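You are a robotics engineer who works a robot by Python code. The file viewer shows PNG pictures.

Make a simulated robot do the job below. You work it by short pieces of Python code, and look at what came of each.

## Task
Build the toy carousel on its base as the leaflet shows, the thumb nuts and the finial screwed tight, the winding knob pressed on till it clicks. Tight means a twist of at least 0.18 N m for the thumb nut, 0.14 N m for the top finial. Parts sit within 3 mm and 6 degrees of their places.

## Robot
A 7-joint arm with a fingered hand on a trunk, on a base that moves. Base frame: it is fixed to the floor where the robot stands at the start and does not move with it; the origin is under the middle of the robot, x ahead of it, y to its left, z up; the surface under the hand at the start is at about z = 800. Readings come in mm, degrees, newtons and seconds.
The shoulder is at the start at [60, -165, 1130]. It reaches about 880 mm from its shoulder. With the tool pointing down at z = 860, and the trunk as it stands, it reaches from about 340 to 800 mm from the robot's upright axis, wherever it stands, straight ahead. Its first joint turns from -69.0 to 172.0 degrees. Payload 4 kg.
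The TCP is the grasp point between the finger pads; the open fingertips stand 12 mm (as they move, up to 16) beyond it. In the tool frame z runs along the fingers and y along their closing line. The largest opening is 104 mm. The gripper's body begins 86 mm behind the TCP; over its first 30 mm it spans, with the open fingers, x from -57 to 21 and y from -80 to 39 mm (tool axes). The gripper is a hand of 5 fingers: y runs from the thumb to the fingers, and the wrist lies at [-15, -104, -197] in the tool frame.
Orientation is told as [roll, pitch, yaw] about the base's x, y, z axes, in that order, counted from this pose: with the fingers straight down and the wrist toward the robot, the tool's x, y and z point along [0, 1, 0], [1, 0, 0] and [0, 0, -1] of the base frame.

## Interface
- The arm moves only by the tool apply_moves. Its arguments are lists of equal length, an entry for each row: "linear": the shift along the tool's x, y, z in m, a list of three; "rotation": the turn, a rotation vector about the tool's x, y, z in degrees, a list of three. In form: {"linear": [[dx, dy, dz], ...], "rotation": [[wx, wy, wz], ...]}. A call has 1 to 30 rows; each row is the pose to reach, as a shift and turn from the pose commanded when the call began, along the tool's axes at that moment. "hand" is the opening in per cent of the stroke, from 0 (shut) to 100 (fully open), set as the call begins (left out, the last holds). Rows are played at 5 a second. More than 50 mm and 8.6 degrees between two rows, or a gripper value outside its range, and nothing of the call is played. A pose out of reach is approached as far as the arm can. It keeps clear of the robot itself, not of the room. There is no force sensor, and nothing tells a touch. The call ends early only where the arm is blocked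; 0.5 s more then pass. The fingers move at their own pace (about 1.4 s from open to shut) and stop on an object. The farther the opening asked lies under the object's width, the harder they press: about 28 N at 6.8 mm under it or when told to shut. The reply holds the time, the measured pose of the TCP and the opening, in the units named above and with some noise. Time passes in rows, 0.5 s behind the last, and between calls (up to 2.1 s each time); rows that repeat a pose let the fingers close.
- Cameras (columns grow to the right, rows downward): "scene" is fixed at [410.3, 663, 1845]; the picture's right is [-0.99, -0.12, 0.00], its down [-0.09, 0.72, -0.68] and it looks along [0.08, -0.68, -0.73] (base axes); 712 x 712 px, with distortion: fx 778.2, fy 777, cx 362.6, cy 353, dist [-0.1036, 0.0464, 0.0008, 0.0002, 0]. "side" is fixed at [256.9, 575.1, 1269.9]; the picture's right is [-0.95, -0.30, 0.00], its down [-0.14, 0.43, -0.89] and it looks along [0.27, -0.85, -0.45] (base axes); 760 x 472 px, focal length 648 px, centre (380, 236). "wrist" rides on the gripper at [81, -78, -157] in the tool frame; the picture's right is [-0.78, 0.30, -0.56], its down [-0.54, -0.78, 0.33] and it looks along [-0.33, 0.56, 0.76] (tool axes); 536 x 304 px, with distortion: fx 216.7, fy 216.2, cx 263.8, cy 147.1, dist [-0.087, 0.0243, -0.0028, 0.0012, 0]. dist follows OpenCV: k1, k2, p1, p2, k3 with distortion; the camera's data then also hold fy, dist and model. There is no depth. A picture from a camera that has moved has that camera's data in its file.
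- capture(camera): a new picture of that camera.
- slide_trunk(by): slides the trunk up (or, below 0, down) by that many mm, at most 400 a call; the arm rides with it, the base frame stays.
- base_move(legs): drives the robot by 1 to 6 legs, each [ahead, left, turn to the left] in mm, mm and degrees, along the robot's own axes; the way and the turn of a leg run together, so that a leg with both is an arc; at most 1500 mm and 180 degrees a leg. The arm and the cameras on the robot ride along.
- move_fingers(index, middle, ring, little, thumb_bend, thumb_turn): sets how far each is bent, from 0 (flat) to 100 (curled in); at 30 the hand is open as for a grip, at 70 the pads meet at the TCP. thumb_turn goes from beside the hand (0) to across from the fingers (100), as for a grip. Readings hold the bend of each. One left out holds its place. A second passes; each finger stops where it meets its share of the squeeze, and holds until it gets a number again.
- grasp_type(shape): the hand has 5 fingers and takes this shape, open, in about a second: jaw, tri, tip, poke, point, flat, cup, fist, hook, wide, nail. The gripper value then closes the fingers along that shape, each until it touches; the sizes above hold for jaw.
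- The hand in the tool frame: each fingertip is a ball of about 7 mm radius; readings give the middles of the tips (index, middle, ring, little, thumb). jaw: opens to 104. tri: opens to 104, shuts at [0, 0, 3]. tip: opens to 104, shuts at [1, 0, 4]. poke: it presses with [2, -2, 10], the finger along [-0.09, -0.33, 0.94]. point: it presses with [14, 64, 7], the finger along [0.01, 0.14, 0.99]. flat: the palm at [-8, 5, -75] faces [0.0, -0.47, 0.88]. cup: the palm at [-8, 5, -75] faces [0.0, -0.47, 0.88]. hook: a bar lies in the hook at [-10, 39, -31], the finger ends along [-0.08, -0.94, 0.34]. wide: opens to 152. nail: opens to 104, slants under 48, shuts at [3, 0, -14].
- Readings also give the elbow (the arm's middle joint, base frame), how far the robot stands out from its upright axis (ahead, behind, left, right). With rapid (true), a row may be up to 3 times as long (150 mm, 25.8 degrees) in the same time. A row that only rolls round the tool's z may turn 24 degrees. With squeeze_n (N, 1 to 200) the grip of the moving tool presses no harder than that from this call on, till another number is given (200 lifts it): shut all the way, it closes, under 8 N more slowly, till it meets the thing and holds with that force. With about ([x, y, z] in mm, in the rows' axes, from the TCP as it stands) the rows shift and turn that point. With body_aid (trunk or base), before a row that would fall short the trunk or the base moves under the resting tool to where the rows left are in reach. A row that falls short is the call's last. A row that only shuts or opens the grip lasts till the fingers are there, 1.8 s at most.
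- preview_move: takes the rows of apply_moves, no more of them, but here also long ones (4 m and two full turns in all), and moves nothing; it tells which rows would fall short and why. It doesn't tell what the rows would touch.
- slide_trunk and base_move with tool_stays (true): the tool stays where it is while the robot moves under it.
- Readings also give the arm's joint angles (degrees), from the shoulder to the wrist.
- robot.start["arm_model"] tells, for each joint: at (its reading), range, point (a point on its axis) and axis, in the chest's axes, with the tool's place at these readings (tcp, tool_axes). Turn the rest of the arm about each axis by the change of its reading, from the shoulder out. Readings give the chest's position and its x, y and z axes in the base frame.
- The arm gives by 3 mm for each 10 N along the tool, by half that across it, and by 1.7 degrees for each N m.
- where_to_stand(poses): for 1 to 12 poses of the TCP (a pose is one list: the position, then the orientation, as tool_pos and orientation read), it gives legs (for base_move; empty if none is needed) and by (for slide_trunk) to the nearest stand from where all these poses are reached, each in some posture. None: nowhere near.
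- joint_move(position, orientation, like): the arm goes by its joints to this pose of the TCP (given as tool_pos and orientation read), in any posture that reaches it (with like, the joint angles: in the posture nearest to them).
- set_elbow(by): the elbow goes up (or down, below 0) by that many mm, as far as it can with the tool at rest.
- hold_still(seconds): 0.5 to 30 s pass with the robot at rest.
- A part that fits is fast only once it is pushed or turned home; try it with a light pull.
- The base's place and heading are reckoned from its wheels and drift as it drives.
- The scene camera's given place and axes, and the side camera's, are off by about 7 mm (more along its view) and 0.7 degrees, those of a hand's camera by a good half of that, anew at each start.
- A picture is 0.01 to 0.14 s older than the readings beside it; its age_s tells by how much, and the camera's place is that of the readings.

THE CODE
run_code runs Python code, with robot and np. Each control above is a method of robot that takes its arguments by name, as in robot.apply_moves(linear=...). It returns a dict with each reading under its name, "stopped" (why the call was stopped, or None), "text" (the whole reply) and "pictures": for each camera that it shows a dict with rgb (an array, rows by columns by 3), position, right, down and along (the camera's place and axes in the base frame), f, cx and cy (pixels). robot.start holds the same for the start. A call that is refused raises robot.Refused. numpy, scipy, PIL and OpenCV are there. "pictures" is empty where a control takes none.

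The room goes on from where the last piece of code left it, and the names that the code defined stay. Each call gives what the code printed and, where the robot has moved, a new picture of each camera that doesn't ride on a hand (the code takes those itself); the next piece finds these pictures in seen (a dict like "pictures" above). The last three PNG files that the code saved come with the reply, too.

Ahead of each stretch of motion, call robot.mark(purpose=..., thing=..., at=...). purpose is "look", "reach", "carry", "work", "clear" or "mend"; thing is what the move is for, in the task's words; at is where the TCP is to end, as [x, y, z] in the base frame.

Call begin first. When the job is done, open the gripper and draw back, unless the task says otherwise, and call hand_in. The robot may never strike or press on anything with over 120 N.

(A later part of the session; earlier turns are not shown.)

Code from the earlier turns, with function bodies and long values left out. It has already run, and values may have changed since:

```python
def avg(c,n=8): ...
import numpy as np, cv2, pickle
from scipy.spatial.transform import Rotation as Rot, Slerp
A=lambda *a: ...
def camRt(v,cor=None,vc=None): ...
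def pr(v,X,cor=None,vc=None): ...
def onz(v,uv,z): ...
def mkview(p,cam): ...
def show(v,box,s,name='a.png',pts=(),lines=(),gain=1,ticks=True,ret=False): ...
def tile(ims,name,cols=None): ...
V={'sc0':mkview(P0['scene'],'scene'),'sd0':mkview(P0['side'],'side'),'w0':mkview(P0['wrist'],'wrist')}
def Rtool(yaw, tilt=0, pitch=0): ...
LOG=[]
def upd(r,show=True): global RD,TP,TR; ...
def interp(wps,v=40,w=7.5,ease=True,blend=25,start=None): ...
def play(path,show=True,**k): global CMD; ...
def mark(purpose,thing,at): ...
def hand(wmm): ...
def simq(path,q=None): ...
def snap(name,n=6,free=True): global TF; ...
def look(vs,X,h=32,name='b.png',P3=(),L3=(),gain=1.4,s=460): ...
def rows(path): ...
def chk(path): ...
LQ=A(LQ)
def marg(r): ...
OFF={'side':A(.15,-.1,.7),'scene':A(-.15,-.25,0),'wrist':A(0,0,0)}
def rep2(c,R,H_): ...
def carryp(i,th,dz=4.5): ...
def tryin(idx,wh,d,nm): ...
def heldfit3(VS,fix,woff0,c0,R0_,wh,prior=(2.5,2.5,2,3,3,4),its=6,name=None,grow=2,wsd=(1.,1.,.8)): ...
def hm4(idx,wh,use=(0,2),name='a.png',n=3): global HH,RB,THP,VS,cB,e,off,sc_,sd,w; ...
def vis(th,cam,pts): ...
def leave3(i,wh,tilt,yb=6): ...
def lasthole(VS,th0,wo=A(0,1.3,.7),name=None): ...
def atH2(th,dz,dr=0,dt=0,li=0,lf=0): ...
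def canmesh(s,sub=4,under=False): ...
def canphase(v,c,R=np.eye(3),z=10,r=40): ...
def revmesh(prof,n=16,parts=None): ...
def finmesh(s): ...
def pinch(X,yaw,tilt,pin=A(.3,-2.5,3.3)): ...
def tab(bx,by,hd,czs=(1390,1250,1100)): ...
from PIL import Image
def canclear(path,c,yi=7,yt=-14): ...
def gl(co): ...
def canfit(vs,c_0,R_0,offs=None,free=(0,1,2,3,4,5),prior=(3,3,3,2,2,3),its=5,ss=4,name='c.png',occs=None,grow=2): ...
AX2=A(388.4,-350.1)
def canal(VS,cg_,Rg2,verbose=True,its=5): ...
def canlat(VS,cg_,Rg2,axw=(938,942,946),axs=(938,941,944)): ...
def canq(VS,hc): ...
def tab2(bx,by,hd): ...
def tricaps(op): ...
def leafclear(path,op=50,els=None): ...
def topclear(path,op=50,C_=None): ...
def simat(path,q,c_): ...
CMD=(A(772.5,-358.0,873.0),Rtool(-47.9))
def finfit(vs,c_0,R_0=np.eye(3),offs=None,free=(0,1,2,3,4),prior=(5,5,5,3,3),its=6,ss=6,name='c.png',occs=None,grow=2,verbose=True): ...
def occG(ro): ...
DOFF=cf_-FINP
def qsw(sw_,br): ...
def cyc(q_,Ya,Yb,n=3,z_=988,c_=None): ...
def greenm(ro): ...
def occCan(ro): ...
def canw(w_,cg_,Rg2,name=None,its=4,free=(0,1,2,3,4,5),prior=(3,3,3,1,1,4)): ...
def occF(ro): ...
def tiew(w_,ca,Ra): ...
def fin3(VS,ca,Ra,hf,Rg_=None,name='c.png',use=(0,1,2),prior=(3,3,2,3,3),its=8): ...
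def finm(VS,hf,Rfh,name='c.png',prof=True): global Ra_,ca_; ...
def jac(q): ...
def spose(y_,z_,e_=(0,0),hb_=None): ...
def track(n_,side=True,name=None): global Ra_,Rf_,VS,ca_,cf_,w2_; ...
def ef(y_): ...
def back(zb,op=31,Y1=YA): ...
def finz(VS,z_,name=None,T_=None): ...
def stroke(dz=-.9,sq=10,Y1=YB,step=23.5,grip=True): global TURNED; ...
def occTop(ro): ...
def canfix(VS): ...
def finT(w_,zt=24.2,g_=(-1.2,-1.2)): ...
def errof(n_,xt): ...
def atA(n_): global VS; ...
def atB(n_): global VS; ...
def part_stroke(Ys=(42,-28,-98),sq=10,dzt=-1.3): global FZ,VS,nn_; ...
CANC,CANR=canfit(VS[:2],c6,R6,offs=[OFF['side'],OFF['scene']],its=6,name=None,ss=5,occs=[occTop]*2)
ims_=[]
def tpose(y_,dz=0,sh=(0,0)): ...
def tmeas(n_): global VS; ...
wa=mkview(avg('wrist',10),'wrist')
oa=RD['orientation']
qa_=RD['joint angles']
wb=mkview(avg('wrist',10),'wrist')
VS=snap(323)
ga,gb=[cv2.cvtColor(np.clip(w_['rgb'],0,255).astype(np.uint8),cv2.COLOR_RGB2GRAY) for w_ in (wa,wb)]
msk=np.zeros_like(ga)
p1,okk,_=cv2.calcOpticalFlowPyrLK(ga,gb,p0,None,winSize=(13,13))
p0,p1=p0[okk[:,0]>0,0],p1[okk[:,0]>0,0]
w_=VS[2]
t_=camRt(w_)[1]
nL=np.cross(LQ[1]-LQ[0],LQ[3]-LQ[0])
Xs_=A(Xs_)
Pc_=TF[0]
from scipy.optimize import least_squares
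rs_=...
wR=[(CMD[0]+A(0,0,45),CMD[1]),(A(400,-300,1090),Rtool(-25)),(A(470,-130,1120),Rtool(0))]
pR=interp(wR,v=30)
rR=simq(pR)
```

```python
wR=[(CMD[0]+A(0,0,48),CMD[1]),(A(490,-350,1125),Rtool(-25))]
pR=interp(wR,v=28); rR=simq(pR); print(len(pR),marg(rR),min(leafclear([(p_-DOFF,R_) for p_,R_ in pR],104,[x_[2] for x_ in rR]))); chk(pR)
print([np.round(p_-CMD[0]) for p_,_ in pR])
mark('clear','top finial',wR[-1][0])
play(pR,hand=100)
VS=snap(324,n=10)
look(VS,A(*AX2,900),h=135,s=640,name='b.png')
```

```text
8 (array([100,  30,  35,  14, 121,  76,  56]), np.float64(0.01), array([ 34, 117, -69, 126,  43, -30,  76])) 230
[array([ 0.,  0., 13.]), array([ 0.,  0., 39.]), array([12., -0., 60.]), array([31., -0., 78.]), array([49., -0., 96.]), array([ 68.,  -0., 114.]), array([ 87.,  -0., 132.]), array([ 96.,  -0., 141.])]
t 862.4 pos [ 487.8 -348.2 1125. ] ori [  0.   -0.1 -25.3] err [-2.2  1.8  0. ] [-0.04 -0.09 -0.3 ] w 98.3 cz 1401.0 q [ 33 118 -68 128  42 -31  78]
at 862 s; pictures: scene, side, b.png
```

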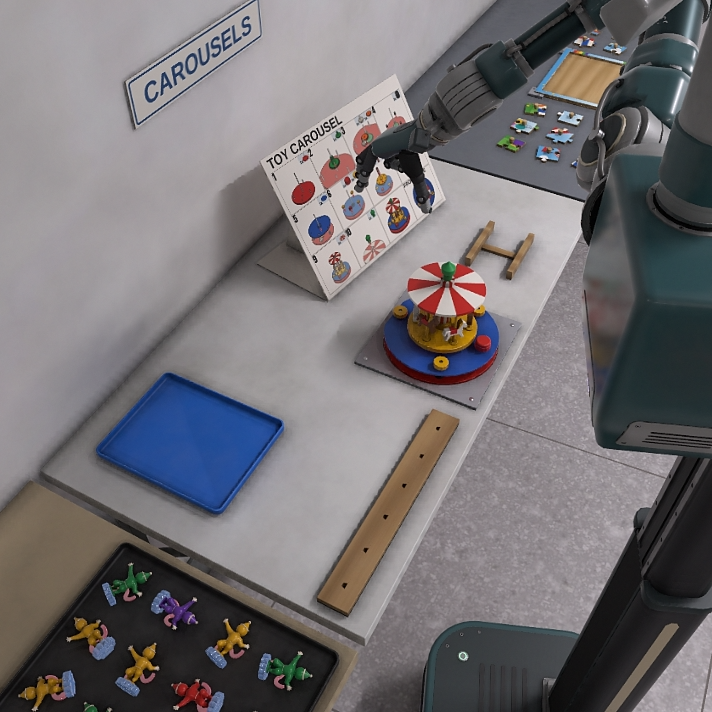

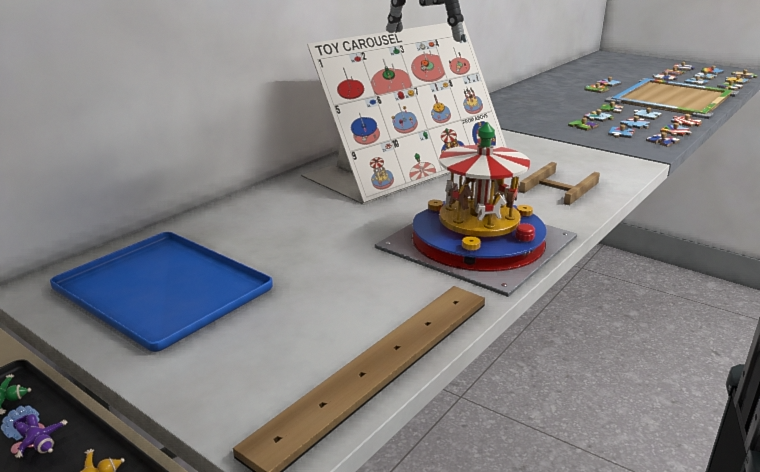

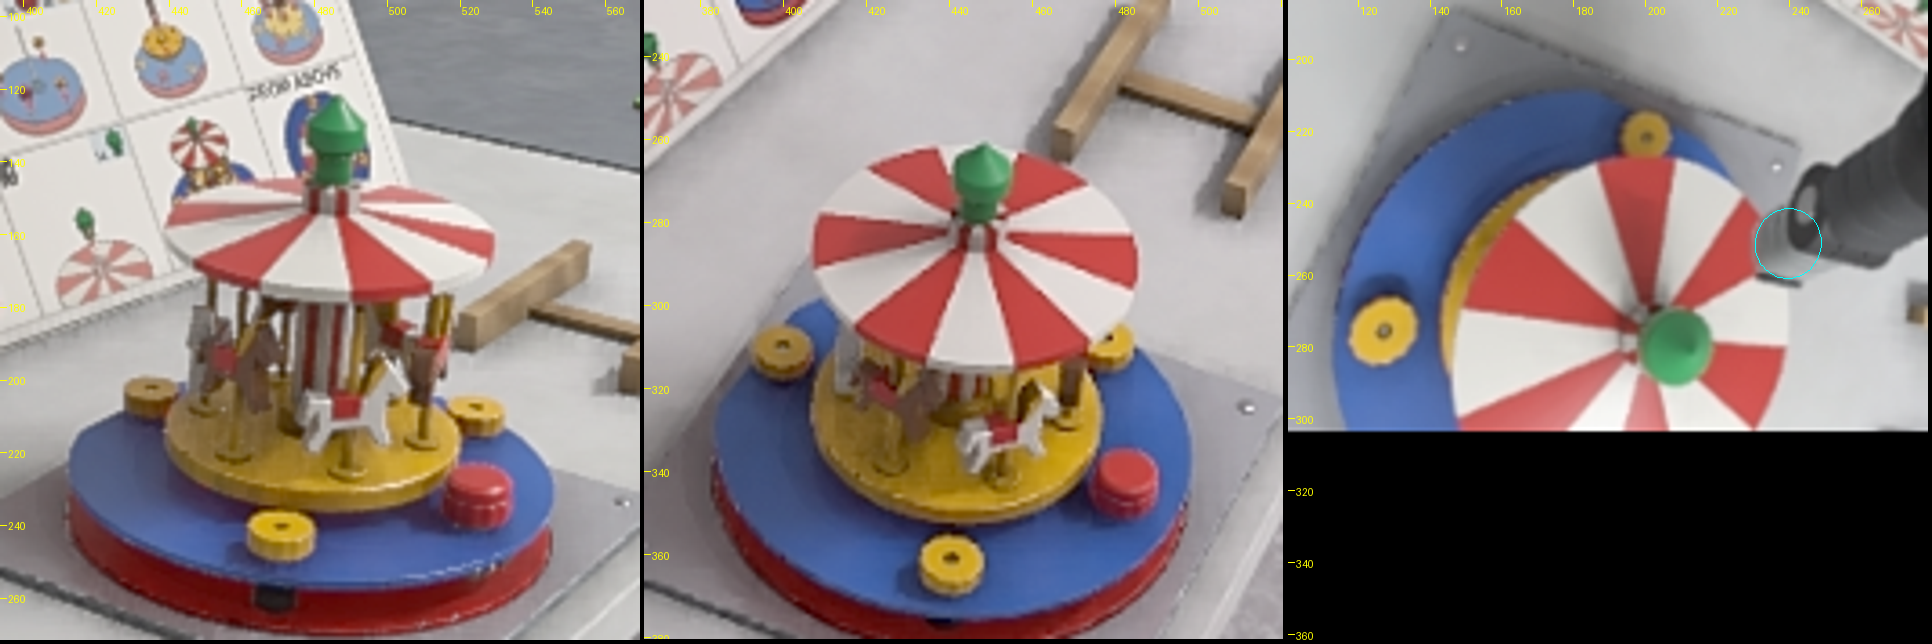

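```python
a_=V['sd289']['rgb'].astype(np.float32)[160:275,405:555]; b_=V['sd324']['rgb'].astype(np.float32)[160:275,405:555]
S_=6; up=lambda i_:cv2.resize(i_,None,fx=S_,fy=S_,interpolation=cv2.INTER_CUBIC); A_,B_=up(a_),up(b_)
Wm=np.eye(2,3,dtype=np.float32); mk=np.zeros(A_.shape[:2],np.uint8); mk[(212-160)*S_:(262-160)*S_,(420-405)*S_:(545-405)*S_]=255
cv2.findTransformECC(A_.mean(-1),B_.mean(-1),Wm,cv2.MOTION_TRANSLATION,(3,100,1e-6),mk,5); print(Wm[:,2]/S_)
B2=cv2.warpAffine(B_,Wm,A_.shape[1::-1],flags=cv2.INTER_LINEAR|cv2.WARP_INVERSE_MAP)
tile([Image.fromarray(np.clip(i_,0,255).astype(np.uint8)) for i_ in (A_*1.5,B2*1.5,128+2*(B2-A_))],'a.png',2)
c_,R_=canfit(VS[:2],CANC,CANR,offs=[OFF['side'],OFF['scene']],its=5,name=None,ss=5,occs=[occTop]*2)
fz,Rz_=finz(VS,961.5,None,T_=(A(0,0,2000),np.eye(3))); print('finial',fz,np.degrees(Rz_[:2,2]))
```

```text
[-0.38  0.16]
can [ 388.42 -350.33  935.75] lean [-0.12  0.1 ] yaw 39.3 sd [0.02 0.03 0.03 0.02 0.02 0.03] [4.8 3.4]
finial [ 388.56 -350.43  961.97] [0.26 0.08]
at 862 s; pictures: a.png
```

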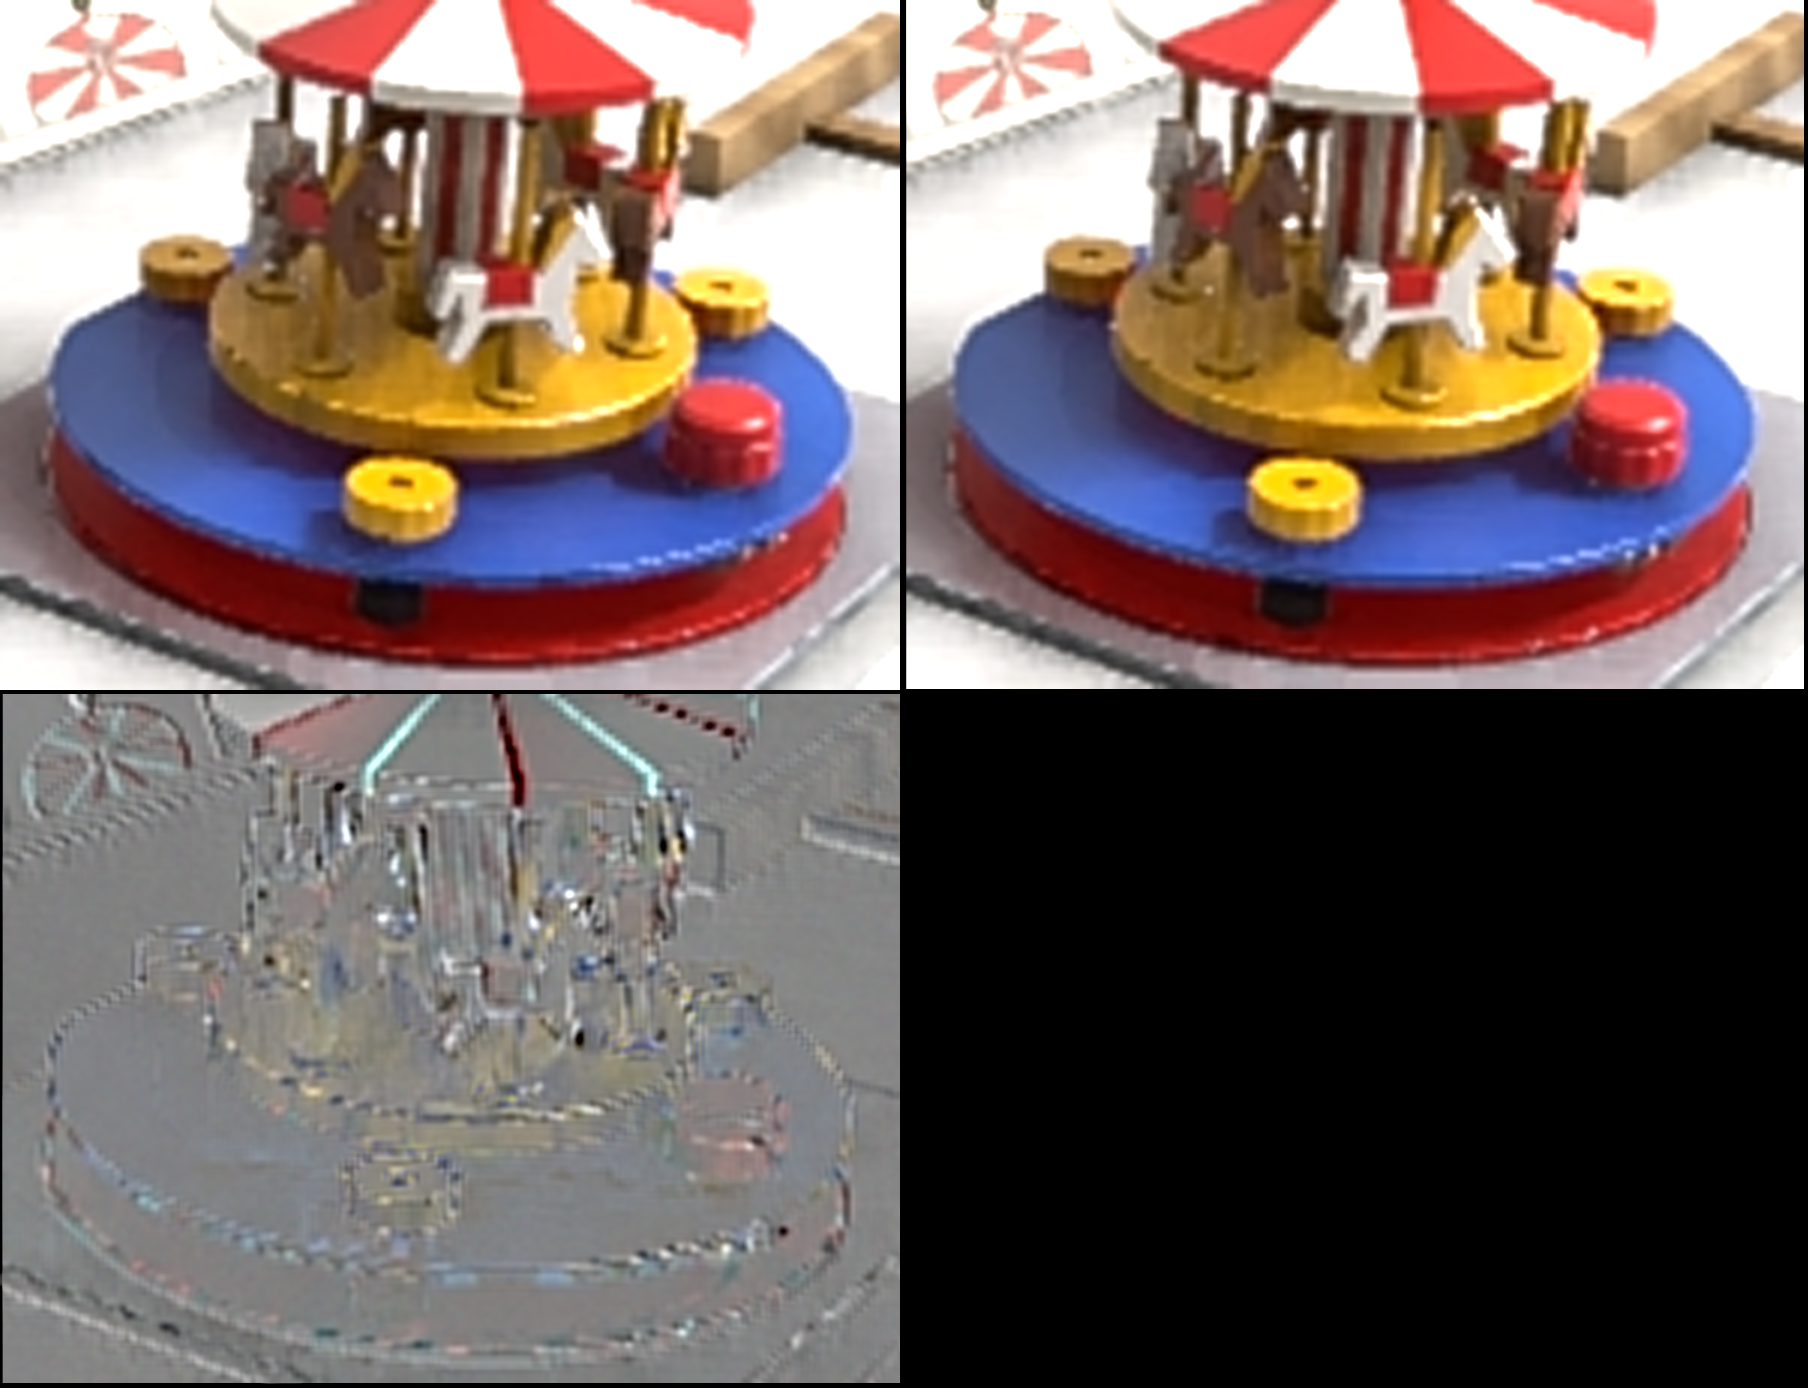

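```python
for l_ in LOG:
    p_=A(l_['tool_pos'])
    if l_['t']<330 and np.hypot(p_[0]-314,p_[1]+317)<30 and p_[2]<900: print(l_['t'],l_['tool_pos'],l_['grip_width'],l_['shape'],l_['stopped'])
```

```text
59.5 [334.5, -300.6, 890.4] 56.0 tip None
74.7 [316.7, -323.5, 864.3] 11.7 tip None
76.7 [312.4, -320.5, 844.8] 11.6 tip None
79.0 [312.4, -318.7, 837.7] 12.7 tip None
207.5 [314.3, -321.3, 874.0] 18.5 tri None
208.6 [314.4, -325.1, 861.2] 15.2 tri None
209.3 [315.7, -325.8, 861.9] 16.0 tri None
210.4 [315.6, -326.1, 862.1] 17.7 tri None
211.0 [315.3, -323.2, 863.4] 17.5 tri None
212.0 [314.7, -324.3, 860.3] 18.2 tri None
213.3 [314.7, -323.2, 861.4] 18.2 tri None
214.5 [316.7, -322.6, 891.0] 17.1 tri None
216.1 [316.2, -323.6, 857.9] 16.3 tri None
217.2 [317.3, -324.2, 853.2] 17.0 tri None
218.2 [316.7, -323.0, 852.2] 17.7 tri None
219.3 [316.0, -324.2, 843.5] 15.7 tri None
220.1 [316.7, -324.8, 843.5] 15.8 tri None
222.7 [317.3, -325.9, 885.9] 44.9 tri None
at 862 s; pictures: none, as the robot has not moved
```

```python
ks_=[k_ for k_,v_ in V.items() if k_.startswith('sd') and 'cmd' in v_ and v_['cmd'] is not None and np.hypot(v_['cmd'][0][0]-316,v_['cmd'][0][1]+324)<12 and v_['cmd'][0][2]<900]
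ims_=[]
for k_ in ks_:
    v_=V[k_]; wk=V['w'+k_[2:]]; print(k_,np.round(v_['cmd'][0],1),np.round(wk['raw'][0][0],1) if 'raw' in wk else None)
for k_ in ks_[-6:]+['sd324']:
    ims_.append(show(V[k_],(505,205,547,250),6,ret=True,gain=1.4))
tile(ims_,'a.png',7)
for nm_ in ('KS','PSF','ck2','ckw','cW','WR','Rk2'):
    print(nm_,globals().get(nm_) if np.size(globals().get(nm_))<20 else '..')
```

```text
sd24 [ 314.6 -321.   865.5] [ 316.7 -323.5  864.3]
sd25 [ 311.9 -319.2  844.6] [ 312.4 -320.5  844.8]
sd26 [ 311.9 -319.2  836.6] [ 312.4 -318.7  837.7]
sd80 [ 314.4 -322.6  873.6] [ 314.3 -321.3  874. ]
sd81 [ 313.9 -324.7  862.6] [ 314.4 -325.1  861.2]
sd82 [ 313.9 -324.7  862.6] [ 314.4 -325.1  861.2]
sd83 [ 315.2 -326.3  862.6] [ 315.7 -325.8  861.9]
sd84 [ 315.2 -326.3  862.6] [ 315.6 -326.1  862.1]
sd85 [ 315.8 -324.6  862.7] [ 315.3 -323.2  863.4]
sd86 [ 316.4 -324.6  856.7] [ 314.7 -324.3  860.3]
sd87 [ 316.4 -324.6  856.7] [ 314.7 -324.3  860.3]
sd88 [ 317.2 -323.9  856.7] [ 314.7 -323.2  861.4]
sd89 [ 317.2 -323.9  890.7] [ 316.7 -322.6  891. ]
sd90 [ 317.9 -325.3  851.1] [ 317.3 -324.2  853.2]
sd91 [ 317.7 -325.   843.6] [ 316.7 -323.   852.2]
sd92 [ 317.9 -325.   837.6] [ 316.  -324.2  843.5]
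sd93 [ 317.9 -325.   837.6] [ 316.  -324.2  843.5]
sd94 [ 316.9 -324.7  886.1] [ 317.3 -325.9  885.9]
sd161 [ 314.3 -317.   874. ] [ 316.1 -316.2  875.1]
sd162 [ 312.8 -317.7  850.3] [ 313.4 -317.6  851.8]
sd163 [ 312.8 -317.7  858.8] [ 313.9 -317.1  857.1]
sd164 [ 312.8 -317.7  848.8] [ 313.4 -316.9  850.7]
KS [13.75  9.21 12.66 15.7 ]
PSF {'side': (np.float64(0.5329000637192347), np.float64(0.4482436867657573), np.float64(1.0386304018746992)), 'scene': (np.float64(0.5121846718001135), np.float64(0.6597228658951237), np.float64(1.0980470338231634)), 'wrist': (np.float64(0.7390165502689187), np.float64(0.4069382914823234), np.float64(1.1850719127382114))}
ck2 [ 315.41 -323.46  836.73]
ckw [ 313.83 -317.49  836.8 ]
cW [ 391.06 -350.91  832.9 ]
WR [407.  -75.5 123.4]
Rk2 [[ 1.   -0.    0.02]
 [ 0.    1.    0.02]
 [-0.02 -0.02  1.  ]]
at 862 s; pictures: a.png
```

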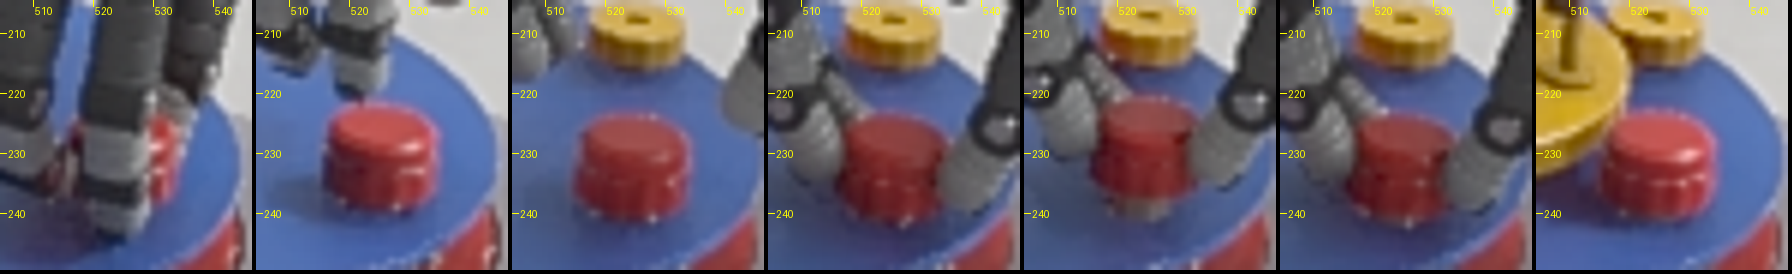

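Request:
hand_in()

```text
Handed in.
```

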